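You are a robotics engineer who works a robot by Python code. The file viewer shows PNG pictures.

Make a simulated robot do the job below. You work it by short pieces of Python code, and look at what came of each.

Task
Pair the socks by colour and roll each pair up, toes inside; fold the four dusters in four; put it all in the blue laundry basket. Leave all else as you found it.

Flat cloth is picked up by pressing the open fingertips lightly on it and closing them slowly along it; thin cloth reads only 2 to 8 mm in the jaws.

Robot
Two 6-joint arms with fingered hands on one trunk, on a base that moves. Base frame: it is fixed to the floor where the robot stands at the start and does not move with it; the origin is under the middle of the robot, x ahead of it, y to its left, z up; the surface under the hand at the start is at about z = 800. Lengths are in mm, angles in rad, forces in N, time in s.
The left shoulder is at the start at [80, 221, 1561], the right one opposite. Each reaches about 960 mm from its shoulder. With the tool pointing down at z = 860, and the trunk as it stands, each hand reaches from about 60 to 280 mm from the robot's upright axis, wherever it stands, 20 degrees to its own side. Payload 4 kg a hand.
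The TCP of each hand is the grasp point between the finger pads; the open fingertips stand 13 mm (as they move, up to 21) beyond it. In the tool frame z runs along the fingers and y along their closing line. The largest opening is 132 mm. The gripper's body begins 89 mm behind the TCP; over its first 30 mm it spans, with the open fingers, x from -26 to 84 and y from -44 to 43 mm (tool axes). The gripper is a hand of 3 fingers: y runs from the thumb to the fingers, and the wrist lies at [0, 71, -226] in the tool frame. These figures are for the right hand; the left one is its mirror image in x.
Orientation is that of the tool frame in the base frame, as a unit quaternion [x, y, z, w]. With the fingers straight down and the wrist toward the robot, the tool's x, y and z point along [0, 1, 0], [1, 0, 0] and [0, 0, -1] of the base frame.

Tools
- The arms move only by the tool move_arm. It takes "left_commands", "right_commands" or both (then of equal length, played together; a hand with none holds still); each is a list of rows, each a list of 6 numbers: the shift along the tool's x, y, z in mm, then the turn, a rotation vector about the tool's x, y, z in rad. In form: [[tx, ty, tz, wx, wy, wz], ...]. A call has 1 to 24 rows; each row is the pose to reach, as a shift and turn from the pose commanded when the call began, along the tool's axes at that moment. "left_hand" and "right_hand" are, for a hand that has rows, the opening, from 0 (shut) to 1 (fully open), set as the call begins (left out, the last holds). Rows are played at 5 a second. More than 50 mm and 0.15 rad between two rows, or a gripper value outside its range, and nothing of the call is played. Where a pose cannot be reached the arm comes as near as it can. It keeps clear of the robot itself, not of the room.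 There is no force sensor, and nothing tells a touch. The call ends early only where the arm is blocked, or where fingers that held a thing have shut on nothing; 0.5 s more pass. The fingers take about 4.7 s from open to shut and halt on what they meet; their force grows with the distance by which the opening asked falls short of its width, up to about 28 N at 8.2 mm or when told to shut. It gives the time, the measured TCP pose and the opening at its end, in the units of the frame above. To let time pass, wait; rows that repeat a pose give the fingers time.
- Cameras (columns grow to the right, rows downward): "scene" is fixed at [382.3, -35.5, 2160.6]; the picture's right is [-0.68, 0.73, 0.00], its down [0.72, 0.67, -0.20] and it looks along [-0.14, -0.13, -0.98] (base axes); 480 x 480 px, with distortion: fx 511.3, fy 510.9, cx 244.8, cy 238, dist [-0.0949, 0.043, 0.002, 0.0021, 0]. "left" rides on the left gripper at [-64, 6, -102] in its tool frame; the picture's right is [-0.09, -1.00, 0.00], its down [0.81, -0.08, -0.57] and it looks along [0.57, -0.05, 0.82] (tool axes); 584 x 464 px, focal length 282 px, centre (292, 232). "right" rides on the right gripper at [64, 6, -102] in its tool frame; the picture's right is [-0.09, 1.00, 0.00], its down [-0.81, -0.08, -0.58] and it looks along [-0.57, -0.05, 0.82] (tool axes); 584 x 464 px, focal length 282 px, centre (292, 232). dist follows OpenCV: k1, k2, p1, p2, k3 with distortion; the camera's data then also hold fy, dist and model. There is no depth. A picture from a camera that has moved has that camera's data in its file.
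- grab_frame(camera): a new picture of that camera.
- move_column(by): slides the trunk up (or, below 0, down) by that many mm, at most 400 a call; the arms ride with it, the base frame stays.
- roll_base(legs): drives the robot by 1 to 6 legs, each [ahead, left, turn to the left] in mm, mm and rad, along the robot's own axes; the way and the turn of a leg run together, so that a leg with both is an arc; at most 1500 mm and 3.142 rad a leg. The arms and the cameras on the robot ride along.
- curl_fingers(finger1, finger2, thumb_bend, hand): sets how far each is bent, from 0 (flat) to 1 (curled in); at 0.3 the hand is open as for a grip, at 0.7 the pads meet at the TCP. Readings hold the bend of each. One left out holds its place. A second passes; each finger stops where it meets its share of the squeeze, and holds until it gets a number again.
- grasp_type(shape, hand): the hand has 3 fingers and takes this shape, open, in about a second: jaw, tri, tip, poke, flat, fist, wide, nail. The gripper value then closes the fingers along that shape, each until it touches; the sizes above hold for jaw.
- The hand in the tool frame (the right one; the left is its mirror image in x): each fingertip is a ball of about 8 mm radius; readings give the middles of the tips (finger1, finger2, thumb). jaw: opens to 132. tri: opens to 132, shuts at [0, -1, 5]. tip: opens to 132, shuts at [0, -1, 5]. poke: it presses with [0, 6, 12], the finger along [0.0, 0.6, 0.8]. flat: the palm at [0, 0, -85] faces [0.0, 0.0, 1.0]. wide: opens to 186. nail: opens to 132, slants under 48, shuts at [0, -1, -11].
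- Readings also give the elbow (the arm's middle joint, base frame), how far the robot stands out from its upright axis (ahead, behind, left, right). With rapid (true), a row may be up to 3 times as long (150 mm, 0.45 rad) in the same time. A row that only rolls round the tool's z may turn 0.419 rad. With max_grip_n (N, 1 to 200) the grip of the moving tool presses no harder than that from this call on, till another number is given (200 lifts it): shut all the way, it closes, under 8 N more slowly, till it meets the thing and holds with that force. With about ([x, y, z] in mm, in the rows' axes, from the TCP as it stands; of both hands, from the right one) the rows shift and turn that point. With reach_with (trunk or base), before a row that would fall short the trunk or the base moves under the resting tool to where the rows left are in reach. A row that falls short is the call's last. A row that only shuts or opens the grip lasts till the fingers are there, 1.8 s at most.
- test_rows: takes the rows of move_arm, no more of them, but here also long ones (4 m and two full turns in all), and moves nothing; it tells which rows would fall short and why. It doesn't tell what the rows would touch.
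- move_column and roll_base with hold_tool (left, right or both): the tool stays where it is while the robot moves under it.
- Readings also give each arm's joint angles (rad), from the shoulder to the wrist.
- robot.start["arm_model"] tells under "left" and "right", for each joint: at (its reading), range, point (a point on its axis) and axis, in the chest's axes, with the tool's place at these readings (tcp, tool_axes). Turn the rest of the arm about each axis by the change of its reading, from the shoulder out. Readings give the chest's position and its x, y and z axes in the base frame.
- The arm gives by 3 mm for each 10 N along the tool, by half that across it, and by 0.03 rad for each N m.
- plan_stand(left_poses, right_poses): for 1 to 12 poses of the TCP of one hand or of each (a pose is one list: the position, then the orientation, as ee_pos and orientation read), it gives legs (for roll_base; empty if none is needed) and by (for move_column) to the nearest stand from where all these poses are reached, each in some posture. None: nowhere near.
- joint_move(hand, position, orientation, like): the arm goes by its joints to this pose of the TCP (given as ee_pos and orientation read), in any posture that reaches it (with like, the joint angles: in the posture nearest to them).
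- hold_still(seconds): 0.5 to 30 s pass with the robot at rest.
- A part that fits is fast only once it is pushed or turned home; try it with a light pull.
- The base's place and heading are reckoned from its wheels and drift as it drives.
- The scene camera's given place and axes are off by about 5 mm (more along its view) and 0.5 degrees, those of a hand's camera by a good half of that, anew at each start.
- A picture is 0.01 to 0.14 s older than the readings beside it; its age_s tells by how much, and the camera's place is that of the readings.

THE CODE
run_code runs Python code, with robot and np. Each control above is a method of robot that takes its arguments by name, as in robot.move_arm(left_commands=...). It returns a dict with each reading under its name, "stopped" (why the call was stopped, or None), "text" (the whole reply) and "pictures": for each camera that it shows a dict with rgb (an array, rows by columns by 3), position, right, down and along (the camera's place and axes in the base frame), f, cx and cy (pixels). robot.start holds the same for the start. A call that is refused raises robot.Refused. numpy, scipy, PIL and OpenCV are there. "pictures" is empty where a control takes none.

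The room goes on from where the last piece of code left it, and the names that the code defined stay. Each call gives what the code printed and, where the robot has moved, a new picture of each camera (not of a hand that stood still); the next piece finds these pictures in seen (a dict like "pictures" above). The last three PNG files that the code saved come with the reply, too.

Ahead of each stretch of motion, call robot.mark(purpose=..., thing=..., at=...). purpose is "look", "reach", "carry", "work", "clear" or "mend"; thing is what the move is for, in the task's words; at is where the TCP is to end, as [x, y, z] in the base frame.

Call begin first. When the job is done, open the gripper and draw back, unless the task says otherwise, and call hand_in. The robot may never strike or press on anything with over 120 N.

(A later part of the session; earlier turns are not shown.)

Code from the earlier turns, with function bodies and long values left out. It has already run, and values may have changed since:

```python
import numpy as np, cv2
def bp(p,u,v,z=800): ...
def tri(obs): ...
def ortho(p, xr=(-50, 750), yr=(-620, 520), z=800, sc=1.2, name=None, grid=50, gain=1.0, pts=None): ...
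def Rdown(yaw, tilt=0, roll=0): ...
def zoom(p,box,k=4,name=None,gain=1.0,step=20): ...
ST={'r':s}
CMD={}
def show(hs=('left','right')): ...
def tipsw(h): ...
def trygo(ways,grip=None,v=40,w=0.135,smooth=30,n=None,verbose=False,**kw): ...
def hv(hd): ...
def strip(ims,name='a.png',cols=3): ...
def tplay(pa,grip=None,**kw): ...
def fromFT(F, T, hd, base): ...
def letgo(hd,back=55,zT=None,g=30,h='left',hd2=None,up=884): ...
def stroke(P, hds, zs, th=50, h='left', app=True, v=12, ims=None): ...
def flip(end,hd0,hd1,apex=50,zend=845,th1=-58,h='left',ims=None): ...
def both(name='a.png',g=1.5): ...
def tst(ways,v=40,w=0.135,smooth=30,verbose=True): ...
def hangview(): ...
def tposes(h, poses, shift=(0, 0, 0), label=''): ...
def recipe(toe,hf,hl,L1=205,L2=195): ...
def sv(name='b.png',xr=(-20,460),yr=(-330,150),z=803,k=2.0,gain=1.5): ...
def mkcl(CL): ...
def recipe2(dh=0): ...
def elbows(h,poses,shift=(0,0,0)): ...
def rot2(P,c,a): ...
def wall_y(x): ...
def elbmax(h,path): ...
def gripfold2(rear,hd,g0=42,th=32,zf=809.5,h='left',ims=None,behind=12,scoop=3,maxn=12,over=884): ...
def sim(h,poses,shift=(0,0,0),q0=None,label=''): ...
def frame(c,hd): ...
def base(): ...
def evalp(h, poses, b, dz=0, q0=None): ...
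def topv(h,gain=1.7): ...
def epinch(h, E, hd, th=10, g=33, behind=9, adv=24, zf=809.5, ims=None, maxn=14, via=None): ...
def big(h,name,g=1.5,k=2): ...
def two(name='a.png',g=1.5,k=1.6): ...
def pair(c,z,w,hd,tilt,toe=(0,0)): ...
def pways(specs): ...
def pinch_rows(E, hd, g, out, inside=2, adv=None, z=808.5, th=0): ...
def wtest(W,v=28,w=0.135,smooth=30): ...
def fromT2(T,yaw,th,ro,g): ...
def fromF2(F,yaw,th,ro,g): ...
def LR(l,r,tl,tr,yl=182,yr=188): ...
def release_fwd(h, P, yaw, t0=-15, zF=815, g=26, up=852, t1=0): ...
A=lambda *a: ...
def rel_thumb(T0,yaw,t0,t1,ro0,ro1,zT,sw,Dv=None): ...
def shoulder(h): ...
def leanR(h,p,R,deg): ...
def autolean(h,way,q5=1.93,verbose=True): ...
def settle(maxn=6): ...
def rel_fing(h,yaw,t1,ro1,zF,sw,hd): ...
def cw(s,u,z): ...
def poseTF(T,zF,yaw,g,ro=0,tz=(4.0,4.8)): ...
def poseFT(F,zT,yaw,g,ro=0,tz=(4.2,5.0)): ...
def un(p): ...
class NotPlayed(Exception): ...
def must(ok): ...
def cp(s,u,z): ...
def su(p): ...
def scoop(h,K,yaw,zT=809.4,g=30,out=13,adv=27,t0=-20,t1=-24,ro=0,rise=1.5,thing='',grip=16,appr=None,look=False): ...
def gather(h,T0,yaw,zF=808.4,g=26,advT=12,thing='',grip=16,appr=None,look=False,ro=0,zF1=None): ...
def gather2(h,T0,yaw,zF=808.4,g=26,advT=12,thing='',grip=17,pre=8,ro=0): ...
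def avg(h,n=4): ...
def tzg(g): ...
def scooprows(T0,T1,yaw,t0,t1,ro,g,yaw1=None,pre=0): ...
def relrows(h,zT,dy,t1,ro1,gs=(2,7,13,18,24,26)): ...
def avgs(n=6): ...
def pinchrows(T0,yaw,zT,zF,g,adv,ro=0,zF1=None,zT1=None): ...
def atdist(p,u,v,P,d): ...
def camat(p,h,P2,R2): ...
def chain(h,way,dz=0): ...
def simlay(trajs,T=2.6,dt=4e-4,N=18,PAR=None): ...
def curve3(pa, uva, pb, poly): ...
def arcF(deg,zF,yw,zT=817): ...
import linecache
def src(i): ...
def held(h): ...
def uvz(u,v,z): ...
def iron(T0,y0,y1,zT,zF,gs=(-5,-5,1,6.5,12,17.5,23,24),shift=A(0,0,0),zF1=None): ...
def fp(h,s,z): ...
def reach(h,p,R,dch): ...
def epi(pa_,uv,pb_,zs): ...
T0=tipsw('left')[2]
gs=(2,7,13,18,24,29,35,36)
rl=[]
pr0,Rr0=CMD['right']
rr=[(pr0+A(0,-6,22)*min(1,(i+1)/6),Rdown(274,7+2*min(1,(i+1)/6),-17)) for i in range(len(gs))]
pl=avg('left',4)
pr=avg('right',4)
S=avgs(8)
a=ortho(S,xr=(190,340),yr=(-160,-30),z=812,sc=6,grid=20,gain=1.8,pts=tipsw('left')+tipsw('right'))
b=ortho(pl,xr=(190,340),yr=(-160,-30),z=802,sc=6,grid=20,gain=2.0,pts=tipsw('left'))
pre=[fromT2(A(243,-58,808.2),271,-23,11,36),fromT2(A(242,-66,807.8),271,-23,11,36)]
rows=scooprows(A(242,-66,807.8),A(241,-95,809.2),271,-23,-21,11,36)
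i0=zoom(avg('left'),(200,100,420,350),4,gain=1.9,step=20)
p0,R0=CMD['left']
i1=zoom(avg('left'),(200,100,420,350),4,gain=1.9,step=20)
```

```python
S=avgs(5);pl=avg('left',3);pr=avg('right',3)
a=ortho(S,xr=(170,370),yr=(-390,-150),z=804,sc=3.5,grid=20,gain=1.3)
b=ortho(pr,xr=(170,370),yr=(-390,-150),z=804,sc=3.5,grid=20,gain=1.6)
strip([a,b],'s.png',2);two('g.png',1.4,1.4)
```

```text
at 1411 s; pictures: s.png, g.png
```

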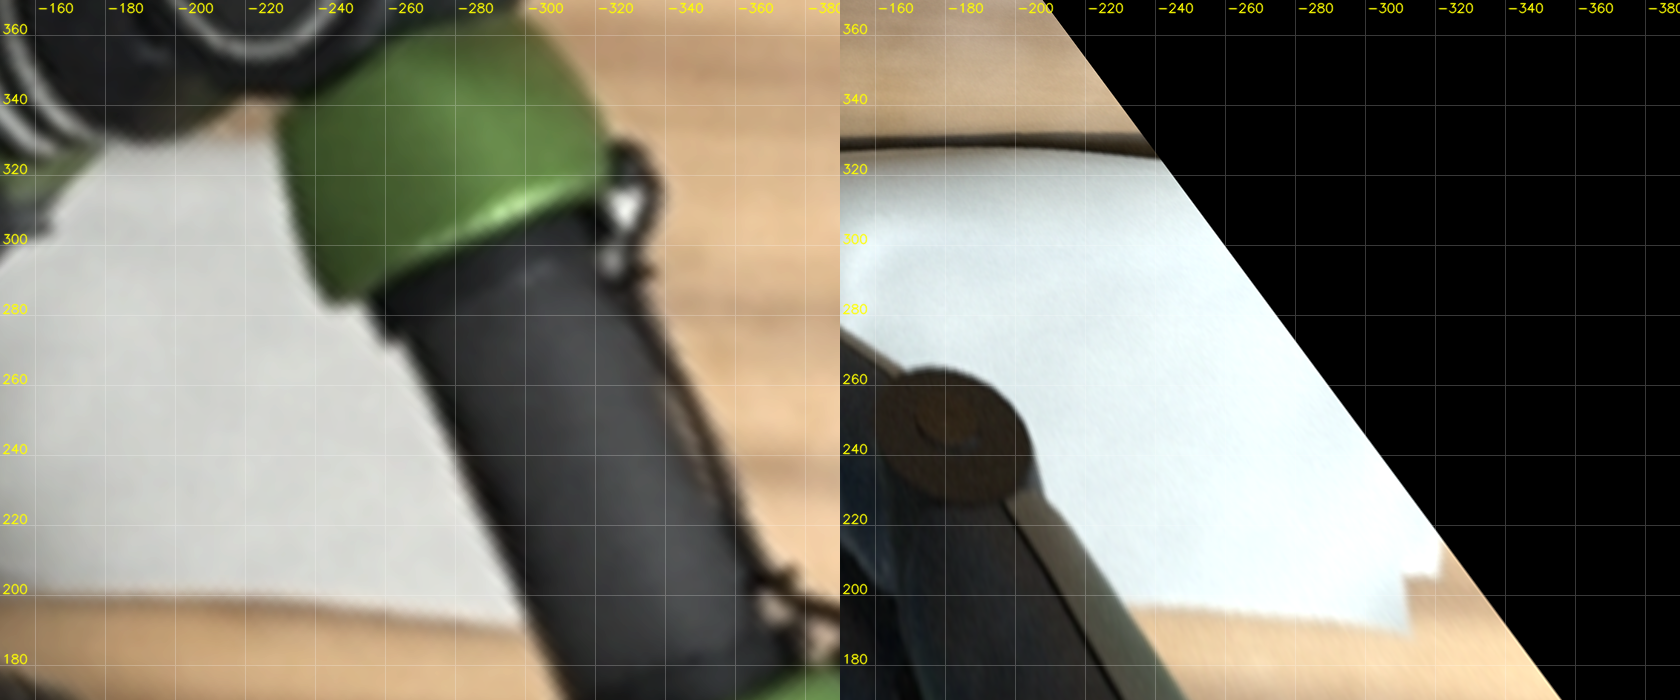

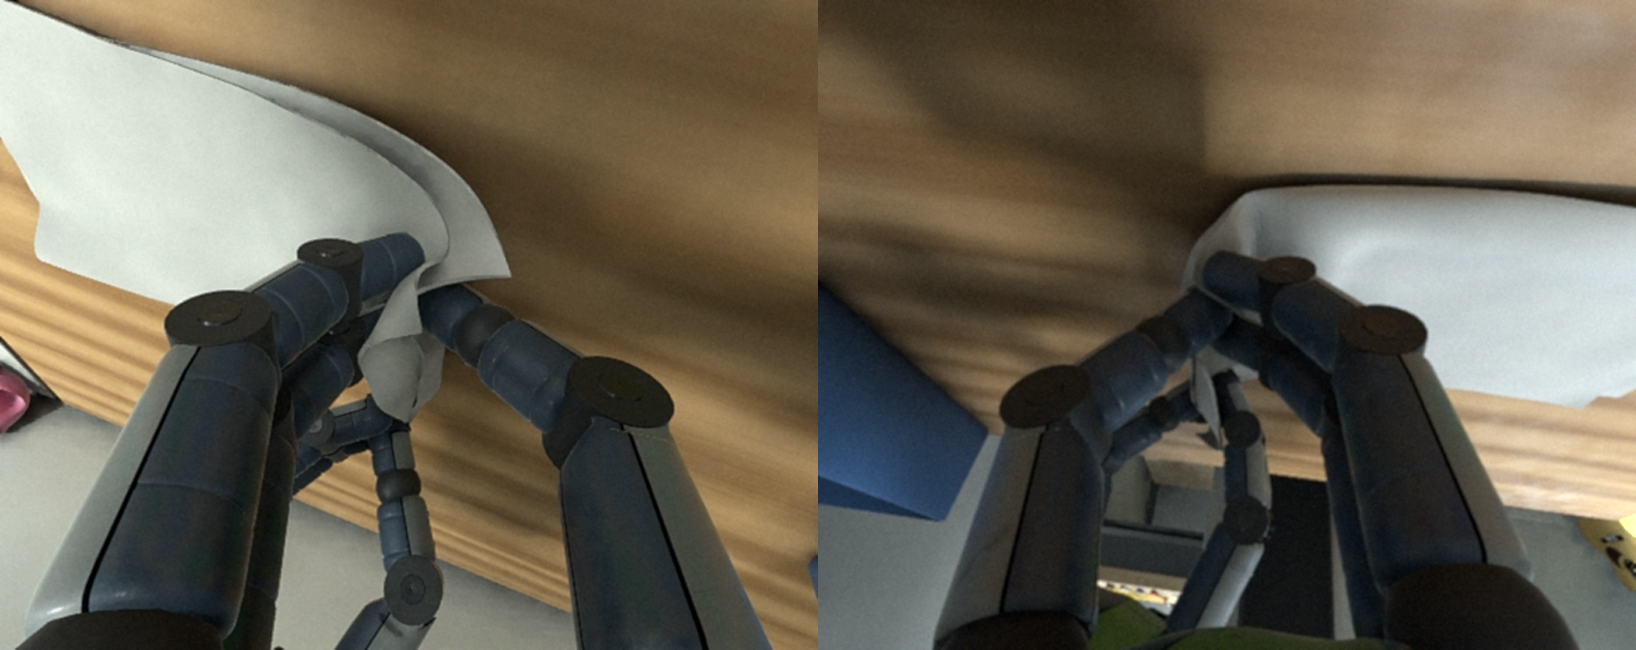

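```python
print([np.round(bp(pl,26,186,z)) for z in (803,810)],[np.round(bp(pl,28,150,z)) for z in (803,810)])
EL=A(233,-321,0);ER=A(309,-326,0)
SL=CMD['left'][0]*A(1,1,0);SR=CMD['right'][0]*A(1,1,0)
def fp(h,s,z):
    e,s0={'left':(EL,SL),'right':(ER,SR)}[h];L=np.linalg.norm(s0-e);return e+(s0-e)*s/L+A(0,0,z)
SZ=[(192,882),(162,905),(128,912),(92,890),(64,863),(45,847)]
WL=[(fp('left',s,z),Rdown(y,t,r)) for (s,z),(y,t,r) in zip(SZ,[(270,-16,13),(269,-15,15),(268,-13,16),(267,-11,17),(266,-8,17),(266,-5,17)])]
WR=[(fp('right',s,z+2),Rdown(y,t,r)) for (s,z),(y,t,r) in zip(SZ,[(272,10,-15),(271,12,-13),(270,14,-11),(269,16,-10),(268,18,-10),(268,19,-10)])]
ok2=wtest({'left':WL+[(fp('left',8,822),Rdown(266,2,17))],'right':WR+[(fp('right',8,824),Rdown(268,20,-10))]},v=20)
if ok2:
    robot.mark(purpose='work',thing='white duster: second fold',at=WL[-1][0].tolist())
    must(trygo({'left':WL,'right':WR},v=20))
    show();print(held('left'),held('right'));two('g.png',1.5,1.6);sv('b.png',xr=(140,400),yr=(-420,-100),k=3,gain=1.3)
```

```text
[array([ 344., -369.,  803.]), array([ 334., -353.,  810.])] [array([ 296., -332.,  803.]), array([ 288., -318.,  810.])]
left n 15 err 0.0@13 margin 0.13 dq 0.15 step 19 0.051 zmin 822 wrist xmax 194 ymax -114 zmin 1035 qend [-1.01, 0.36, 1.0, -0.63, -1.83, -0.54]
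right n 15 err 0.3@0 margin 0.35 dq 0.12 step 18 0.030 zmin 824 wrist xmax 385 ymax -217 zmin 1009 qend [0.11, 0.24, 1.1, 1.02, -1.66, 1.44]
    ['left hand would fall short: row 14, 15 (row 14: the arm would meet the other arm; short by 18.0 mm and 0.052 rad; the last pose is in reach with the trunk moved by 50.0 mm; with reach_with the robot looks for a place fro'] (305, array([-113.,   41., 1104.]))
at 1411 s; pictures: scene
```

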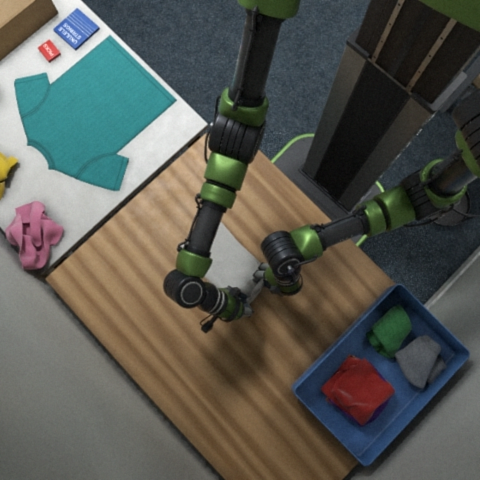

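```python
EL=A(233,-323,0);ER=A(309,-329,0)
WL=[(fp('left',s,z),Rdown(y,t,r)) for (s,z),(y,t,r) in zip(SZ,[(270,-17,13),(269,-16,15),(268,-15,16),(267,-14,17),(266,-12,17),(266,-10,17)])]
WR=[(fp('right',s,z+2),Rdown(y,t,r)) for (s,z),(y,t,r) in zip(SZ,[(272,10,-15),(271,12,-13),(270,14,-11),(270,17,-9),(270,20,-8),(270,22,-8)])]
ok2=wtest({'left':WL+[(fp('left',5,822),Rdown(266,-8,17))],'right':WR+[(fp('right',5,824),Rdown(270,23,-8))]},v=20)
if ok2:
    robot.mark(purpose='work',thing='white duster: second fold',at=WL[-1][0].tolist())
    must(trygo({'left':WL,'right':WR},v=20))
    show();print(held('left'),held('right'));two('g.png',1.5,1.6);sv('b.png',xr=(140,400),yr=(-420,-100),k=3,gain=1.3)
```

```text
left n 15 err 0.3@14 margin 0.15 dq 0.10 step 19 0.026 zmin 822 wrist xmax 194 ymax -113 zmin 1046 qend [-0.97, 0.26, 1.17, -0.54, -1.74, -0.55]
right n 15 err 0.2@14 margin 0.32 dq 0.12 step 19 0.031 zmin 824 wrist xmax 385 ymax -218 zmin 1002 qend [0.15, 0.24, 1.07, 1.05, -1.69, 1.36]
    ['every row is in reach'] (305, array([-113.,   41., 1104.]))
t 1414.3 stopped None chest [-176.4, -190.2, 1481.0]
left [ 233.5 -277.3  846.1] [-94.3 -10.1  17.1] cmd [ 234.3 -278.   847. ] gap 0.0 q [-0.9, 0.12, 1.44, -0.55, -1.78, -0.66] tips [[-11.6, 6.5, 4.9], [11.9, 6.6, 6.2], [0.2, -5.7, 2.6]]
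right [ 310.9 -284.2  850.2] [-89.8  22.3  -8. ] cmd [ 310.2 -284.   849. ] gap 0.0 q [0.05, 0.2, 1.23, 1.07, -1.66, 1.5] tips [[12.1, 2.7, 4.5], [-11.4, 0.7, 5.5], [0.7, -6.4, 2.7]]
12.25 8.100000000000001
at 1414 s; pictures: scene, right, left, g.png, b.png
```

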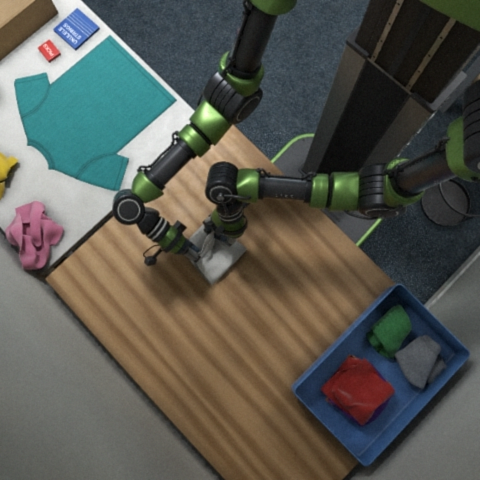

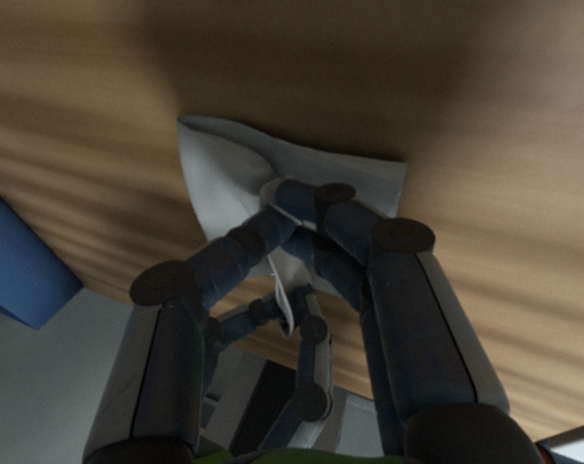

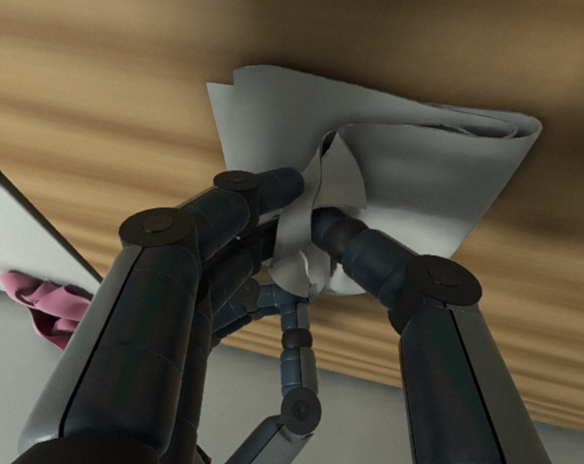

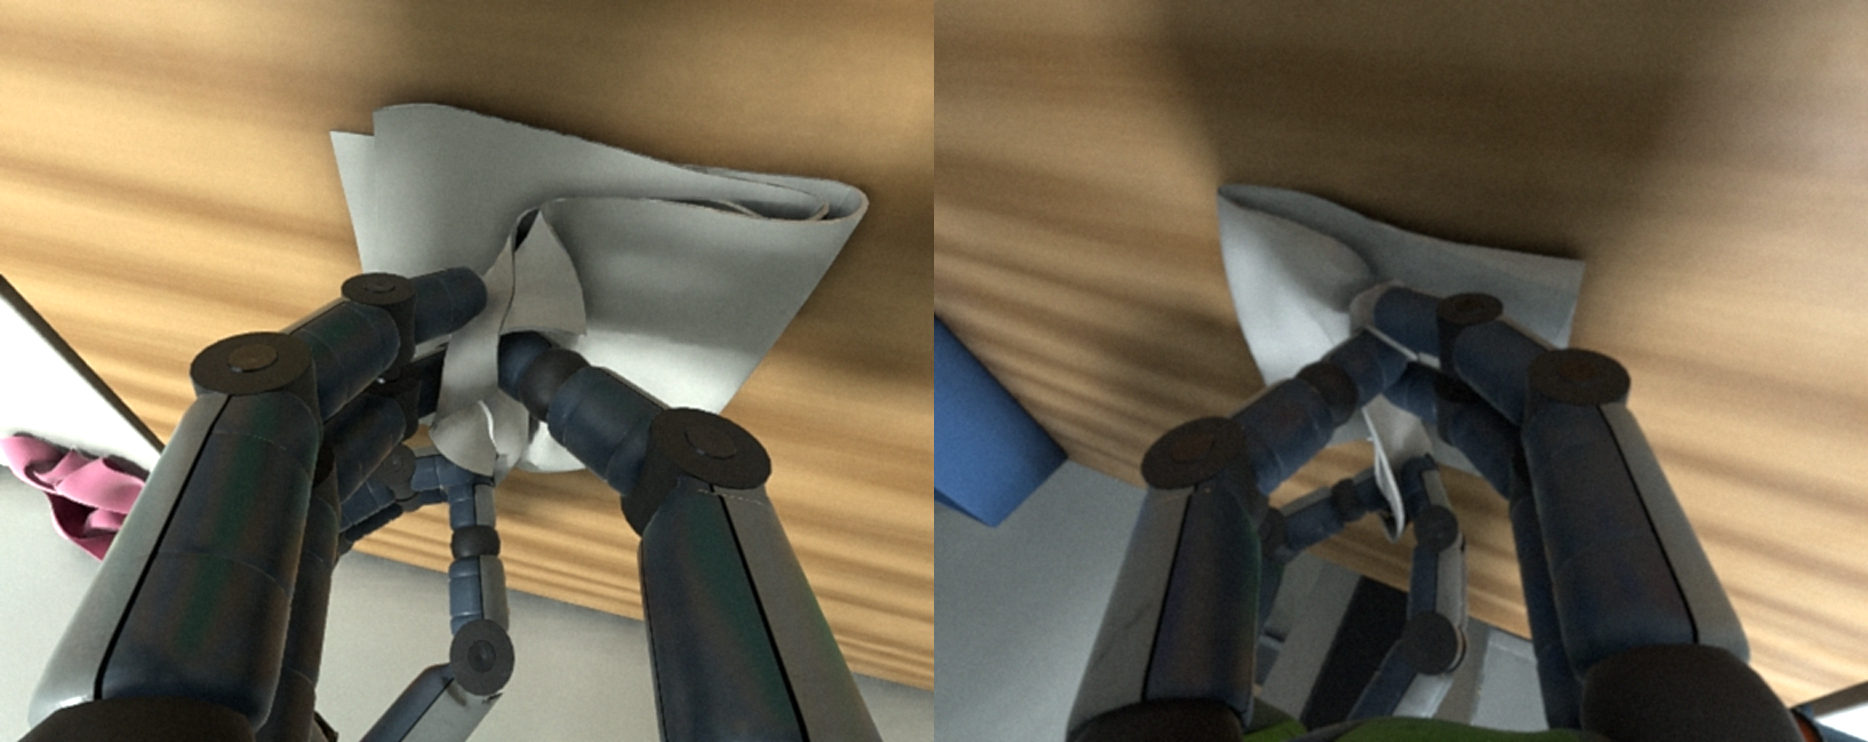

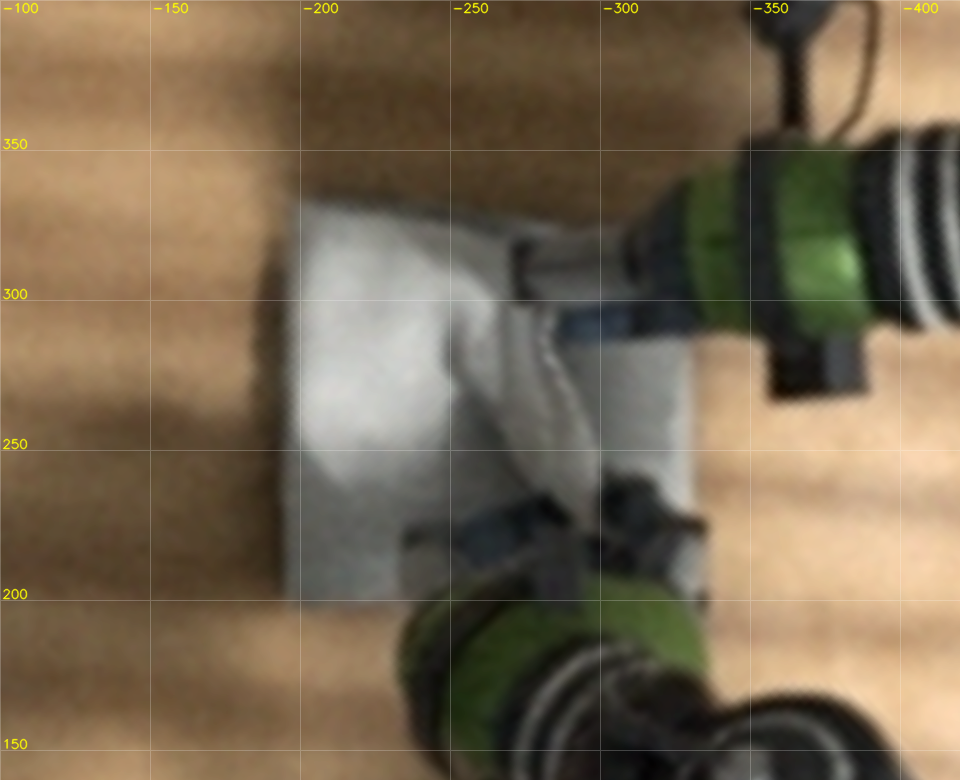

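```python
pl=avg('left',3);pr=avg('right',3)
print('L bottom',np.round(bp(pl,206,82,802)),'L second',np.round(bp(pl,233,70,806)),'R spine end',np.round(bp(pr,406,163,806)),np.round(bp(pr,406,163,810)),'spine2 R',np.round(bp(pr,178,118,812)),'spine2 L',np.round(bp(pl,542,126,810)))
print('flop',[np.round(bp(pl,366,209,z)) for z in (835,845,855)])
WL=[(A(232,-297,836),Rdown(266,-9,17)),(A(231,-313,826),Rdown(266,-7,17))]
WR=[(A(309,-303,839),Rdown(270,23,-8)),(A(308,-319,829),Rdown(270,24,-8))]
robot.mark(purpose='work',thing='white duster: second fold',at=WL[-1][0].tolist())
if wtest({'left':WL,'right':WR},v=11,smooth=8): must(trygo({'left':WL,'right':WR},v=11,smooth=8))
show();print(held('left'),held('right'));print(np.round(tipsw('left'),1),np.round(tipsw('right'),1));two('g.png',1.5,1.6);sv('b.png',xr=(140,400),yr=(-420,-100),k=3,gain=1.3)
```

```text
L bottom [ 200. -327.  802.] L second [ 192. -311.  806.] R spine end [ 317. -327.  806.] [ 320. -327.  810.] spine2 R [ 333. -205.  812.] spine2 L [ 199. -189.  810.]
flop [array([ 232., -246.,  835.]), array([ 222., -248.,  845.]), array([ 212., -250.,  855.])]
left n 5 err 0.3@1 margin 0.22 dq 0.06 step 10 0.019 zmin 826 wrist xmax 165 ymax -312 zmin 1049 qend [-0.97, 0.25, 1.2, -0.55, -1.77, -0.56]
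right n 5 err 0.3@3 margin 0.31 dq 0.03 step 10 0.009 zmin 829 wrist xmax 341 ymax -439 zmin 1004 qend [0.14, 0.23, 1.09, 1.07, -1.69, 1.37]
    ['every row is in reach'] (385, array([ -42.,  -41., 1116.]))
t 1416.1 stopped None chest [-176.6, -190.2, 1481.1]
left [ 229.9 -312.   824.6] [-94.3  -7.   17.2] cmd [ 231. -313.  826.] gap 0.0 q [-0.97, 0.24, 1.22, -0.56, -1.77, -0.56] tips [[-11.6, 6.5, 4.9], [11.9, 6.6, 6.2], [0.2, -5.7, 2.6]]
right [ 308.5 -319.8  830.1] [-89.6  24.   -8.2] cmd [ 308. -319.  829.] gap 0.0 q [0.14, 0.23, 1.1, 1.07, -1.7, 1.38] tips [[12.1, 2.7, 4.5], [-11.4, 0.7, 5.5], [0.7, -6.4, 2.7]]
12.25 8.100000000000001
[[ 219.7 -318.7  817.3]
 [ 242.5 -319.8  823. ]
 [ 231.3 -306.7  821.5]] [[ 319.8 -319.7  823.3]
 [ 296.4 -319.   826.3]
 [ 308.8 -312.8  830.2]]
at 1416 s; pictures: scene, right, left, g.png, b.png
```

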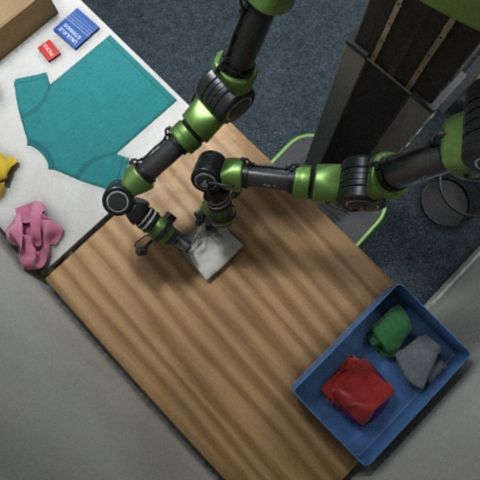

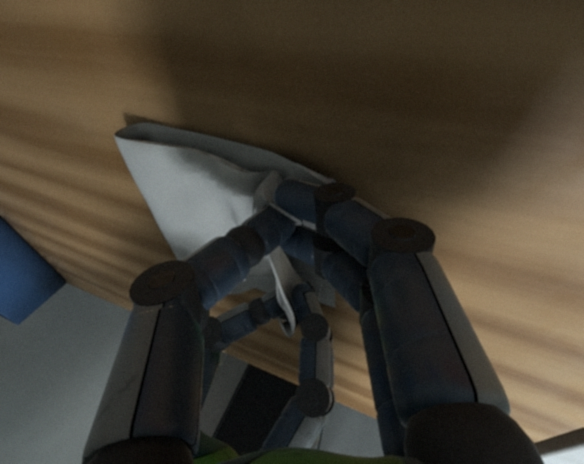

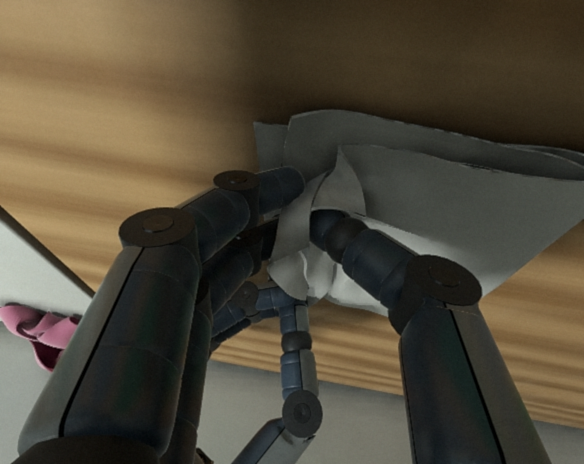

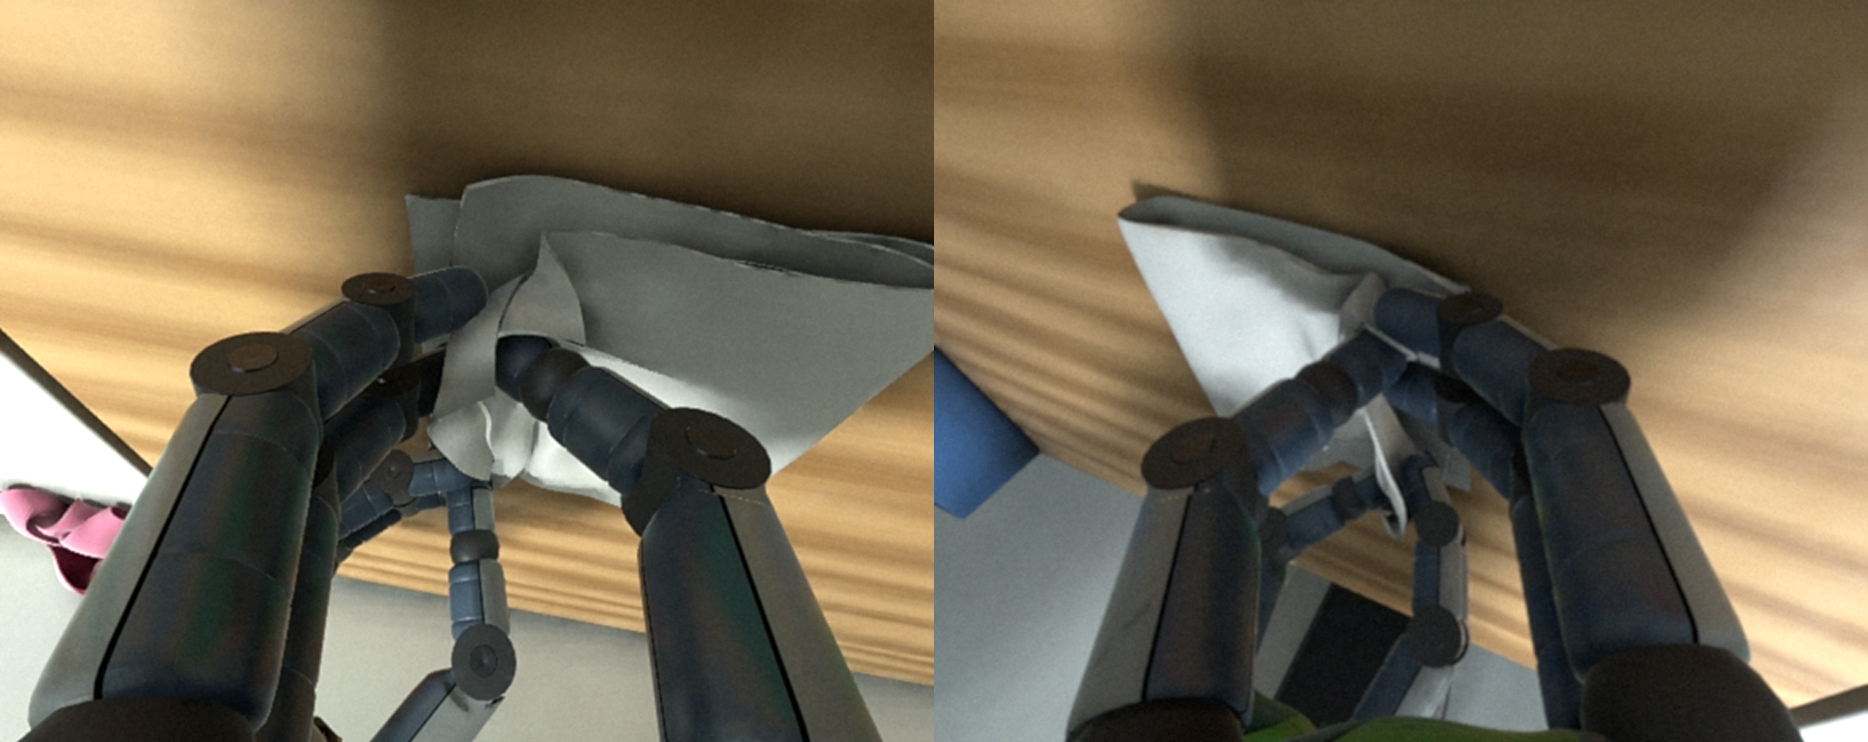

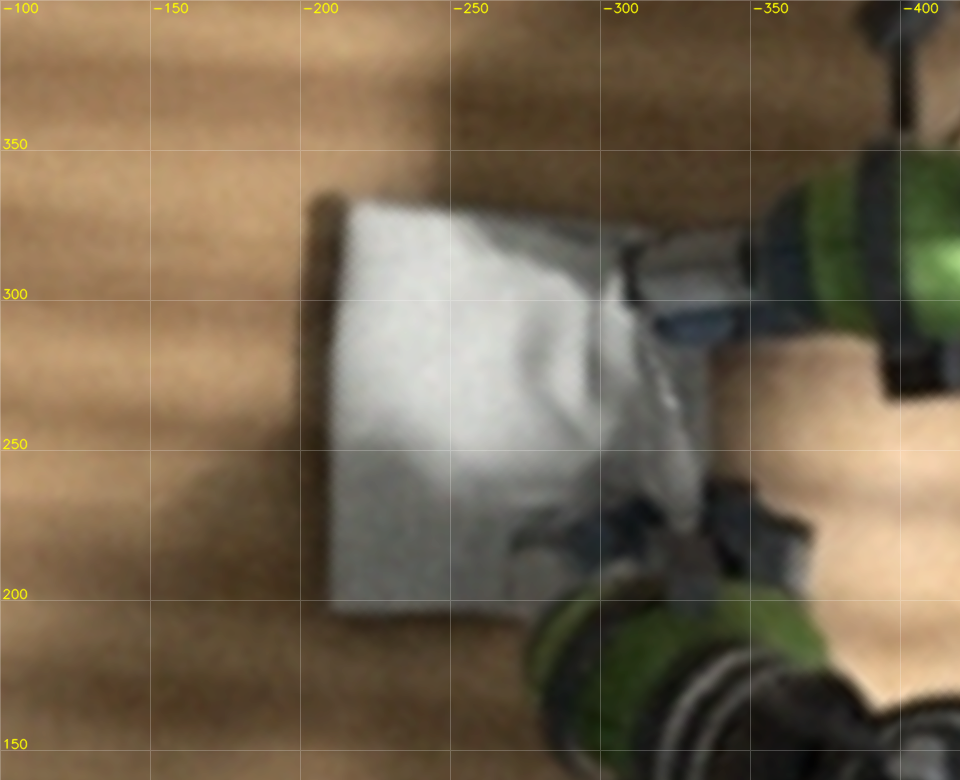

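```python
rl=relrows('left',821,10,-9,17);rr=relrows('right',825,9,15,-8)
gs=(2,7,13,18,24,26)
for h,rows in (('left',rl),('right',rr)):
    print([np.round((p+R@A(0,g_/2+8,5))[1:],0).tolist() for (p,R),g_ in zip(rows,gs)])
for r_ in (rl,rr):
    p,R=r_[-1];r_+=[(p+A(0,-3,7),R),(p+A(0,-5,21),R),(p+A(0,-3,40),R)]
robot.mark(purpose='clear',thing='white duster',at=rl[-1][0].tolist())
must(tplay({'left':rl,'right':rr},{'left':26/132,'right':26/132}))
show();two('g.png',1.5,1.6);ortho(avgs(4),xr=(160,370),yr=(-400,-160),z=808,sc=4,grid=20,gain=1.4,name='b.png')
```

```text
[[-328.0, 823.0], [-335.0, 824.0], [-342.0, 824.0], [-349.0, 825.0], [-357.0, 826.0], [-360.0, 827.0]]
[[-331.0, 819.0], [-337.0, 817.0], [-344.0, 815.0], [-351.0, 814.0], [-358.0, 813.0], [-362.0, 813.0]]
NOT PLAYED: ['left hand would fall short: row 5 (row 5: the arm would meet the other arm; short by 3.0 mm and 0.0 rad; another posture of the arm reaches the last pose; with reach_with the robot looks for a place from which the rows are in reach)']
Traceback (most recent call last):
  File "code565", line 8, in <module>
    must(tplay({'left':rl,'right':rr},{'left':26/132,'right':26/132}))
    ~~~~^^^^^^^^^^^^^^^^^^^^^^^^^^^^^^^^^^^^^^^^^^^^^^^^^^^^^^^^^^^^^^
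  File "code297", line 3, in must
    if not ok: raise NotPlayed('motion not played or stopped')
               ^^^^^^^^^^^^^^^^^^^^^^^^^^^^^^^^^^^^^^^^^^^^^^^
NotPlayed: motion not played or stopped
at 1416 s; pictures: scene
```

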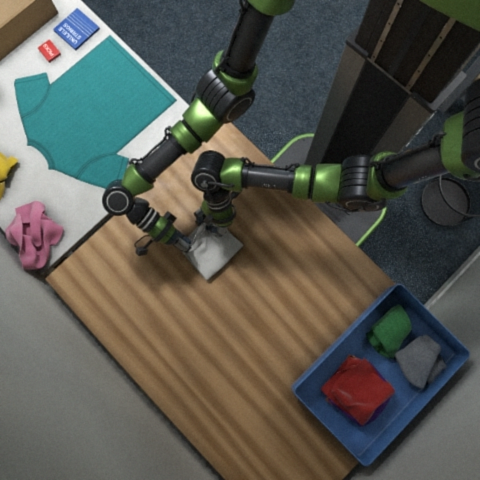

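```python
rl=relrows('left',820.5,10,-15,17);rr=relrows('right',826,9,17,-8)
for r_ in (rl,rr):
    p,R=r_[-1];r_+=[(p+A(0,-3,7),R),(p+A(0,-5,21),R),(p+A(0,-3,40),R)]
robot.mark(purpose='clear',thing='white duster',at=rl[-1][0].tolist())
must(tplay({'left':rl,'right':rr},{'left':26/132,'right':26/132}))
show();two('g.png',1.5,1.6);ortho(avgs(4),xr=(160,370),yr=(-400,-160),z=808,sc=4,grid=20,gain=1.4,name='b.png')
```

```text
t 1419.2 stopped None chest [-176.4, -190.2, 1481.0]
left [ 227.9 -339.2  868.8] [-94.3 -14.7  17.3] cmd [ 229.3 -340.7  869.9] gap 27.0 q [-0.97, 0.2, 1.4, -0.48, -1.8, -0.59] tips [[-12.7, 21.3, 4.3], [11.7, 21.5, 5.3], [0.0, -22.2, 4.1]]
right [ 309.3 -345.8  864.5] [-89.9  17.1  -8. ] cmd [ 308.  -346.1  863.4] gap 25.8 q [0.15, 0.18, 1.32, 0.97, -1.77, 1.52] tips [[11.2, 21.7, 5.1], [-11.4, 21.1, 5.0], [-0.2, -22.1, 4.0]]
at 1419 s; pictures: scene, right, left, g.png, b.png
```

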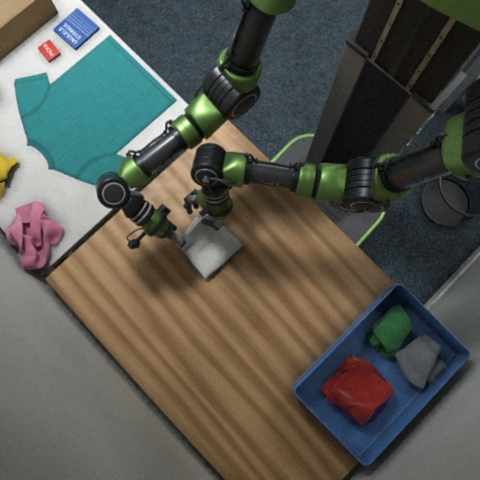

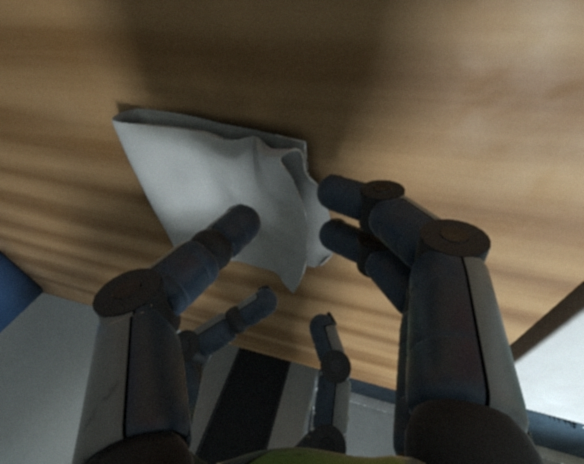

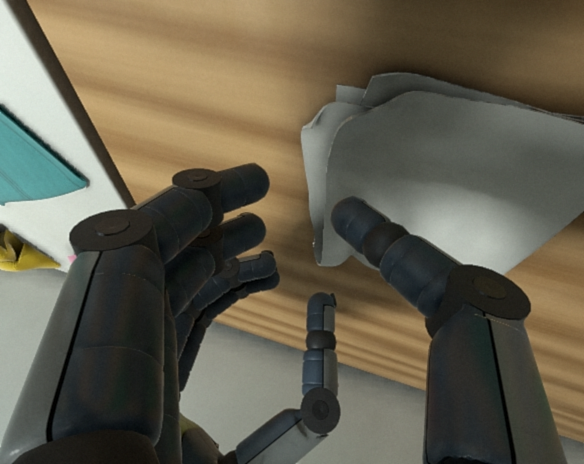

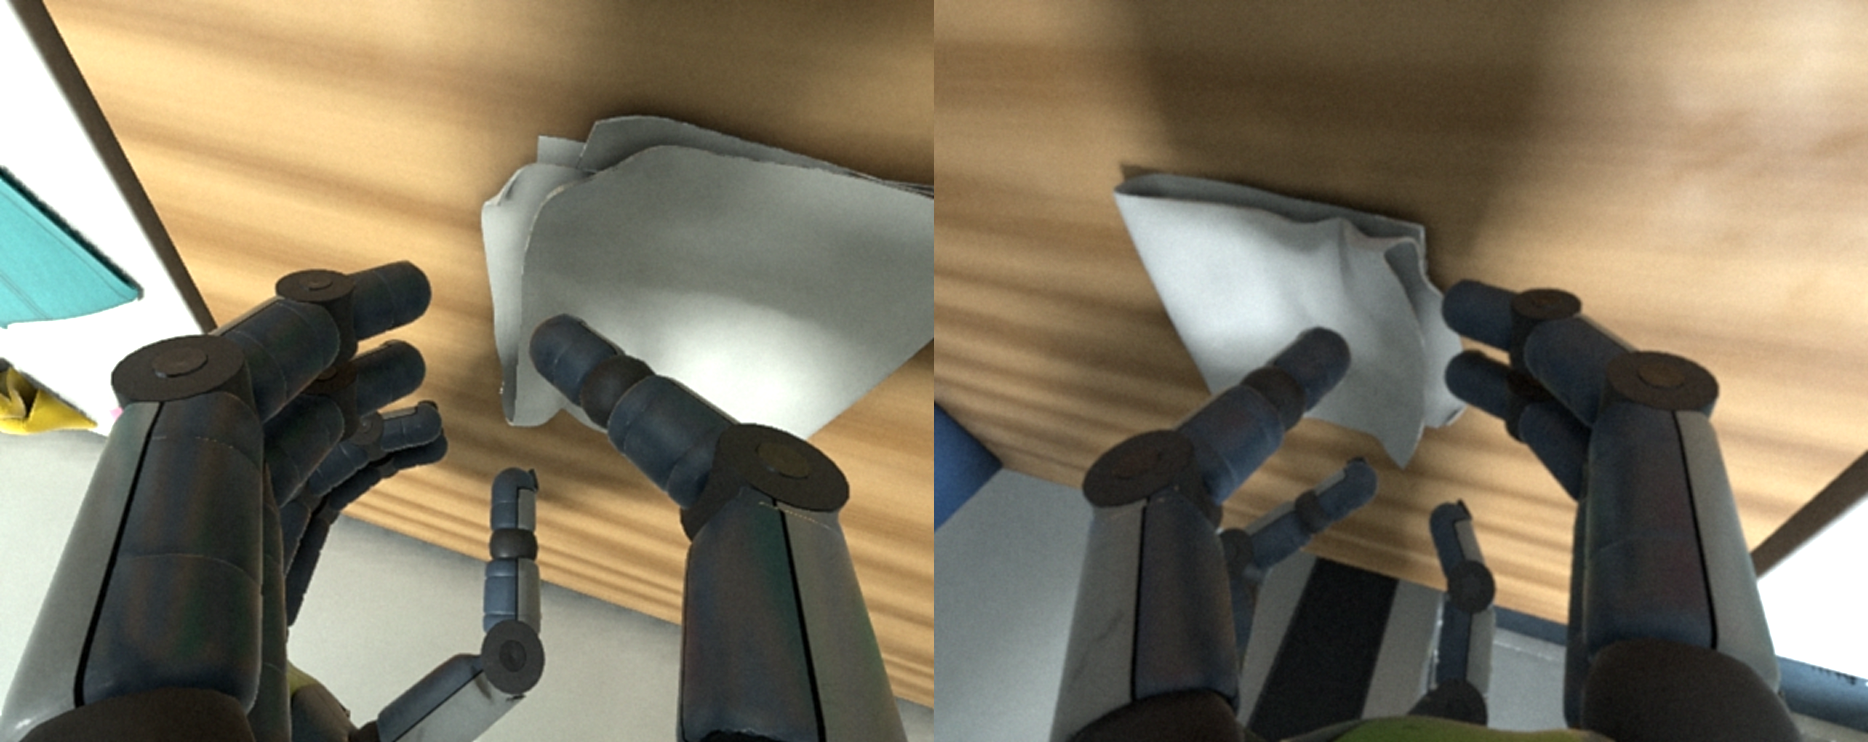

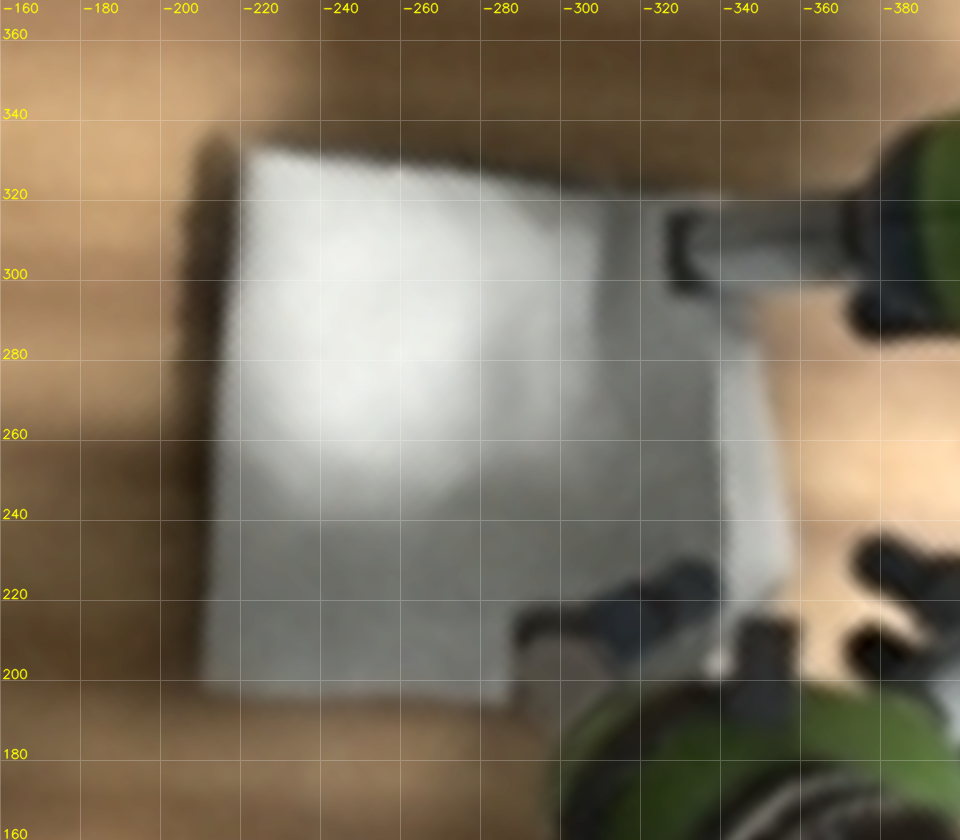

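```python
pl=avg('left',5);pr=avg('right',5)
strip([zoom(pl,(280,60,440,280),4.5,gain=2.0,step=20),zoom(pr,(220,120,350,310),5.2,gain=2.0,step=20)],'s.png',2)
print('top corner',tri([(pl,350,117),(pr,292,292)]),tri([(pl,331,135),(pr,292,292)]))
print('centre corner',np.round(bp(pr,113,121,812)),np.round(bp(pr,113,121,816)))
ks=sorted(int(k[4:]) for k in linecache.cache if k.startswith('code') and k[4:].isdigit())
hits=[i for i in ks if 'purple' in src(i) and 'robot.mark' in src(i) and i<440]
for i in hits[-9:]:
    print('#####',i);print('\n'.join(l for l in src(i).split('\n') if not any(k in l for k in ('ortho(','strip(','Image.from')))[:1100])
```

```text
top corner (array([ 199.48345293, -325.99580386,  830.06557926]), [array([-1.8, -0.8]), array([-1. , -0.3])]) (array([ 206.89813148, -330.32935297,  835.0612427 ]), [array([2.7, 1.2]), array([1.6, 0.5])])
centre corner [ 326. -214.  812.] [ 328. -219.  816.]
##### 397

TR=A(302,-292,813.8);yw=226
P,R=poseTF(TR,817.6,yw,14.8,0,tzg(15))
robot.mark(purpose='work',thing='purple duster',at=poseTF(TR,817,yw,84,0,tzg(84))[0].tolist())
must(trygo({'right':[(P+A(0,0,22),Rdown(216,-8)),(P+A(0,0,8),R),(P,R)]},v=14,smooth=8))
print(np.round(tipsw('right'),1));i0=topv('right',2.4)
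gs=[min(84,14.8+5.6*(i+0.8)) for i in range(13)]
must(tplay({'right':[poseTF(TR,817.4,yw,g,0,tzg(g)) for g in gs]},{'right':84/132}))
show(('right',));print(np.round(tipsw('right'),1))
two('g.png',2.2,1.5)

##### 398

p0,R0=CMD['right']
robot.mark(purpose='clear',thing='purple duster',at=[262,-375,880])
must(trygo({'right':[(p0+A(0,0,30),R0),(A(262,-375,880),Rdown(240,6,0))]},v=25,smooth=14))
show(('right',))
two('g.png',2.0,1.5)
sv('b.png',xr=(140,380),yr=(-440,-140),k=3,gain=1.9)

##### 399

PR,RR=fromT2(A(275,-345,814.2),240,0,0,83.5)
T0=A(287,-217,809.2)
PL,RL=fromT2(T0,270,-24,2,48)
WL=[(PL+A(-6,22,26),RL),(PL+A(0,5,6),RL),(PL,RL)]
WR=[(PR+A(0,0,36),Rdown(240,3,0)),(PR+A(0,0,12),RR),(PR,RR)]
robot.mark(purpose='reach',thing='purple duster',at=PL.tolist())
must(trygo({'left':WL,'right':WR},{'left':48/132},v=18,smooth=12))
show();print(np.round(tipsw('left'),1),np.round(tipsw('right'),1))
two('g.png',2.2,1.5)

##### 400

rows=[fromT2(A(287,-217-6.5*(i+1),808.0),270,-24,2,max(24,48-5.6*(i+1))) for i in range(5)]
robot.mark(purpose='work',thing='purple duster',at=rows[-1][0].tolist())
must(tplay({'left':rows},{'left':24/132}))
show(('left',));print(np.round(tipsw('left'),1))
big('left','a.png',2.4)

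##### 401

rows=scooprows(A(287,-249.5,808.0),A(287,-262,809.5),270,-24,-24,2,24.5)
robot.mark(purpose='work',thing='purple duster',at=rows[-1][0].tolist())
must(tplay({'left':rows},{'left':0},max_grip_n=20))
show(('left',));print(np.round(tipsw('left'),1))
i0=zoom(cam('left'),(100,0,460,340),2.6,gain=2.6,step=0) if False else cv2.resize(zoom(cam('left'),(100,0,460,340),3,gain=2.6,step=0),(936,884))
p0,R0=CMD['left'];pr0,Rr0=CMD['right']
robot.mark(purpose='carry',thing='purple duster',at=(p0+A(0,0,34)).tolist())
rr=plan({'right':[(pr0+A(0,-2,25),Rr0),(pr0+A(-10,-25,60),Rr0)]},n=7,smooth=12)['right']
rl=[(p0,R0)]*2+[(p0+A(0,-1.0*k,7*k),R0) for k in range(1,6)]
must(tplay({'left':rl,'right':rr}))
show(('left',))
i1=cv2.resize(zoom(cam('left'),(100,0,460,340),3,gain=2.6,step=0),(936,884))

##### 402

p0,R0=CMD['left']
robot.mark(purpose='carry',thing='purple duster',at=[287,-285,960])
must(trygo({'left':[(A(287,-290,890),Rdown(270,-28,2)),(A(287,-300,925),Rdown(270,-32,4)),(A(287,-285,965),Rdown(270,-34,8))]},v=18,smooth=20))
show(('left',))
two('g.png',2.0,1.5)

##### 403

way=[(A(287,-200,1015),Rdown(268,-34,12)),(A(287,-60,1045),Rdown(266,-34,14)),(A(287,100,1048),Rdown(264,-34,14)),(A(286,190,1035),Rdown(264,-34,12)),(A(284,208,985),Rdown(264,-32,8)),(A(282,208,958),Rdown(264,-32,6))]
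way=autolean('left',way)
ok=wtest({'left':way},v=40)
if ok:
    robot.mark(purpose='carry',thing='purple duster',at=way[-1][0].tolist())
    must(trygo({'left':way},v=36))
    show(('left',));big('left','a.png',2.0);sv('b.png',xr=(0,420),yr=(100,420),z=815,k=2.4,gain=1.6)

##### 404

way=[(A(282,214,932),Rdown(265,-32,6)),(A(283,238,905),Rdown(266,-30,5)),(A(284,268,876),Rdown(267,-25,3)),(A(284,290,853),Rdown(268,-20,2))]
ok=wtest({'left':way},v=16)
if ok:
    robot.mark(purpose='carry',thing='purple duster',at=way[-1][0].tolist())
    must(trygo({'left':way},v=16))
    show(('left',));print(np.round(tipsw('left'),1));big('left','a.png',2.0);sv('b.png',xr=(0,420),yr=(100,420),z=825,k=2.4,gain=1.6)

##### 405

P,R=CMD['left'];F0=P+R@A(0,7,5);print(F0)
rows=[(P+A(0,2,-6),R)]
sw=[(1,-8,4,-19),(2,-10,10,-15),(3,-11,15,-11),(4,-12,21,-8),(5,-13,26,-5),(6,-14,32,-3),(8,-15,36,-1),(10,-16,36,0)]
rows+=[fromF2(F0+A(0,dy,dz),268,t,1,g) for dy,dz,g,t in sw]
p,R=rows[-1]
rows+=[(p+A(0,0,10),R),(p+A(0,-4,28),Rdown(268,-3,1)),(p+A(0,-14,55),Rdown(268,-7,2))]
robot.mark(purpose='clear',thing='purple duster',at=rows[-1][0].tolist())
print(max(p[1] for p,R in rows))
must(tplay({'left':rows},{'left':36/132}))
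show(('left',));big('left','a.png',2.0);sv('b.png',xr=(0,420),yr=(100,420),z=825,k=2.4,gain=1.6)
at 1419 s; pictures: s.png
```

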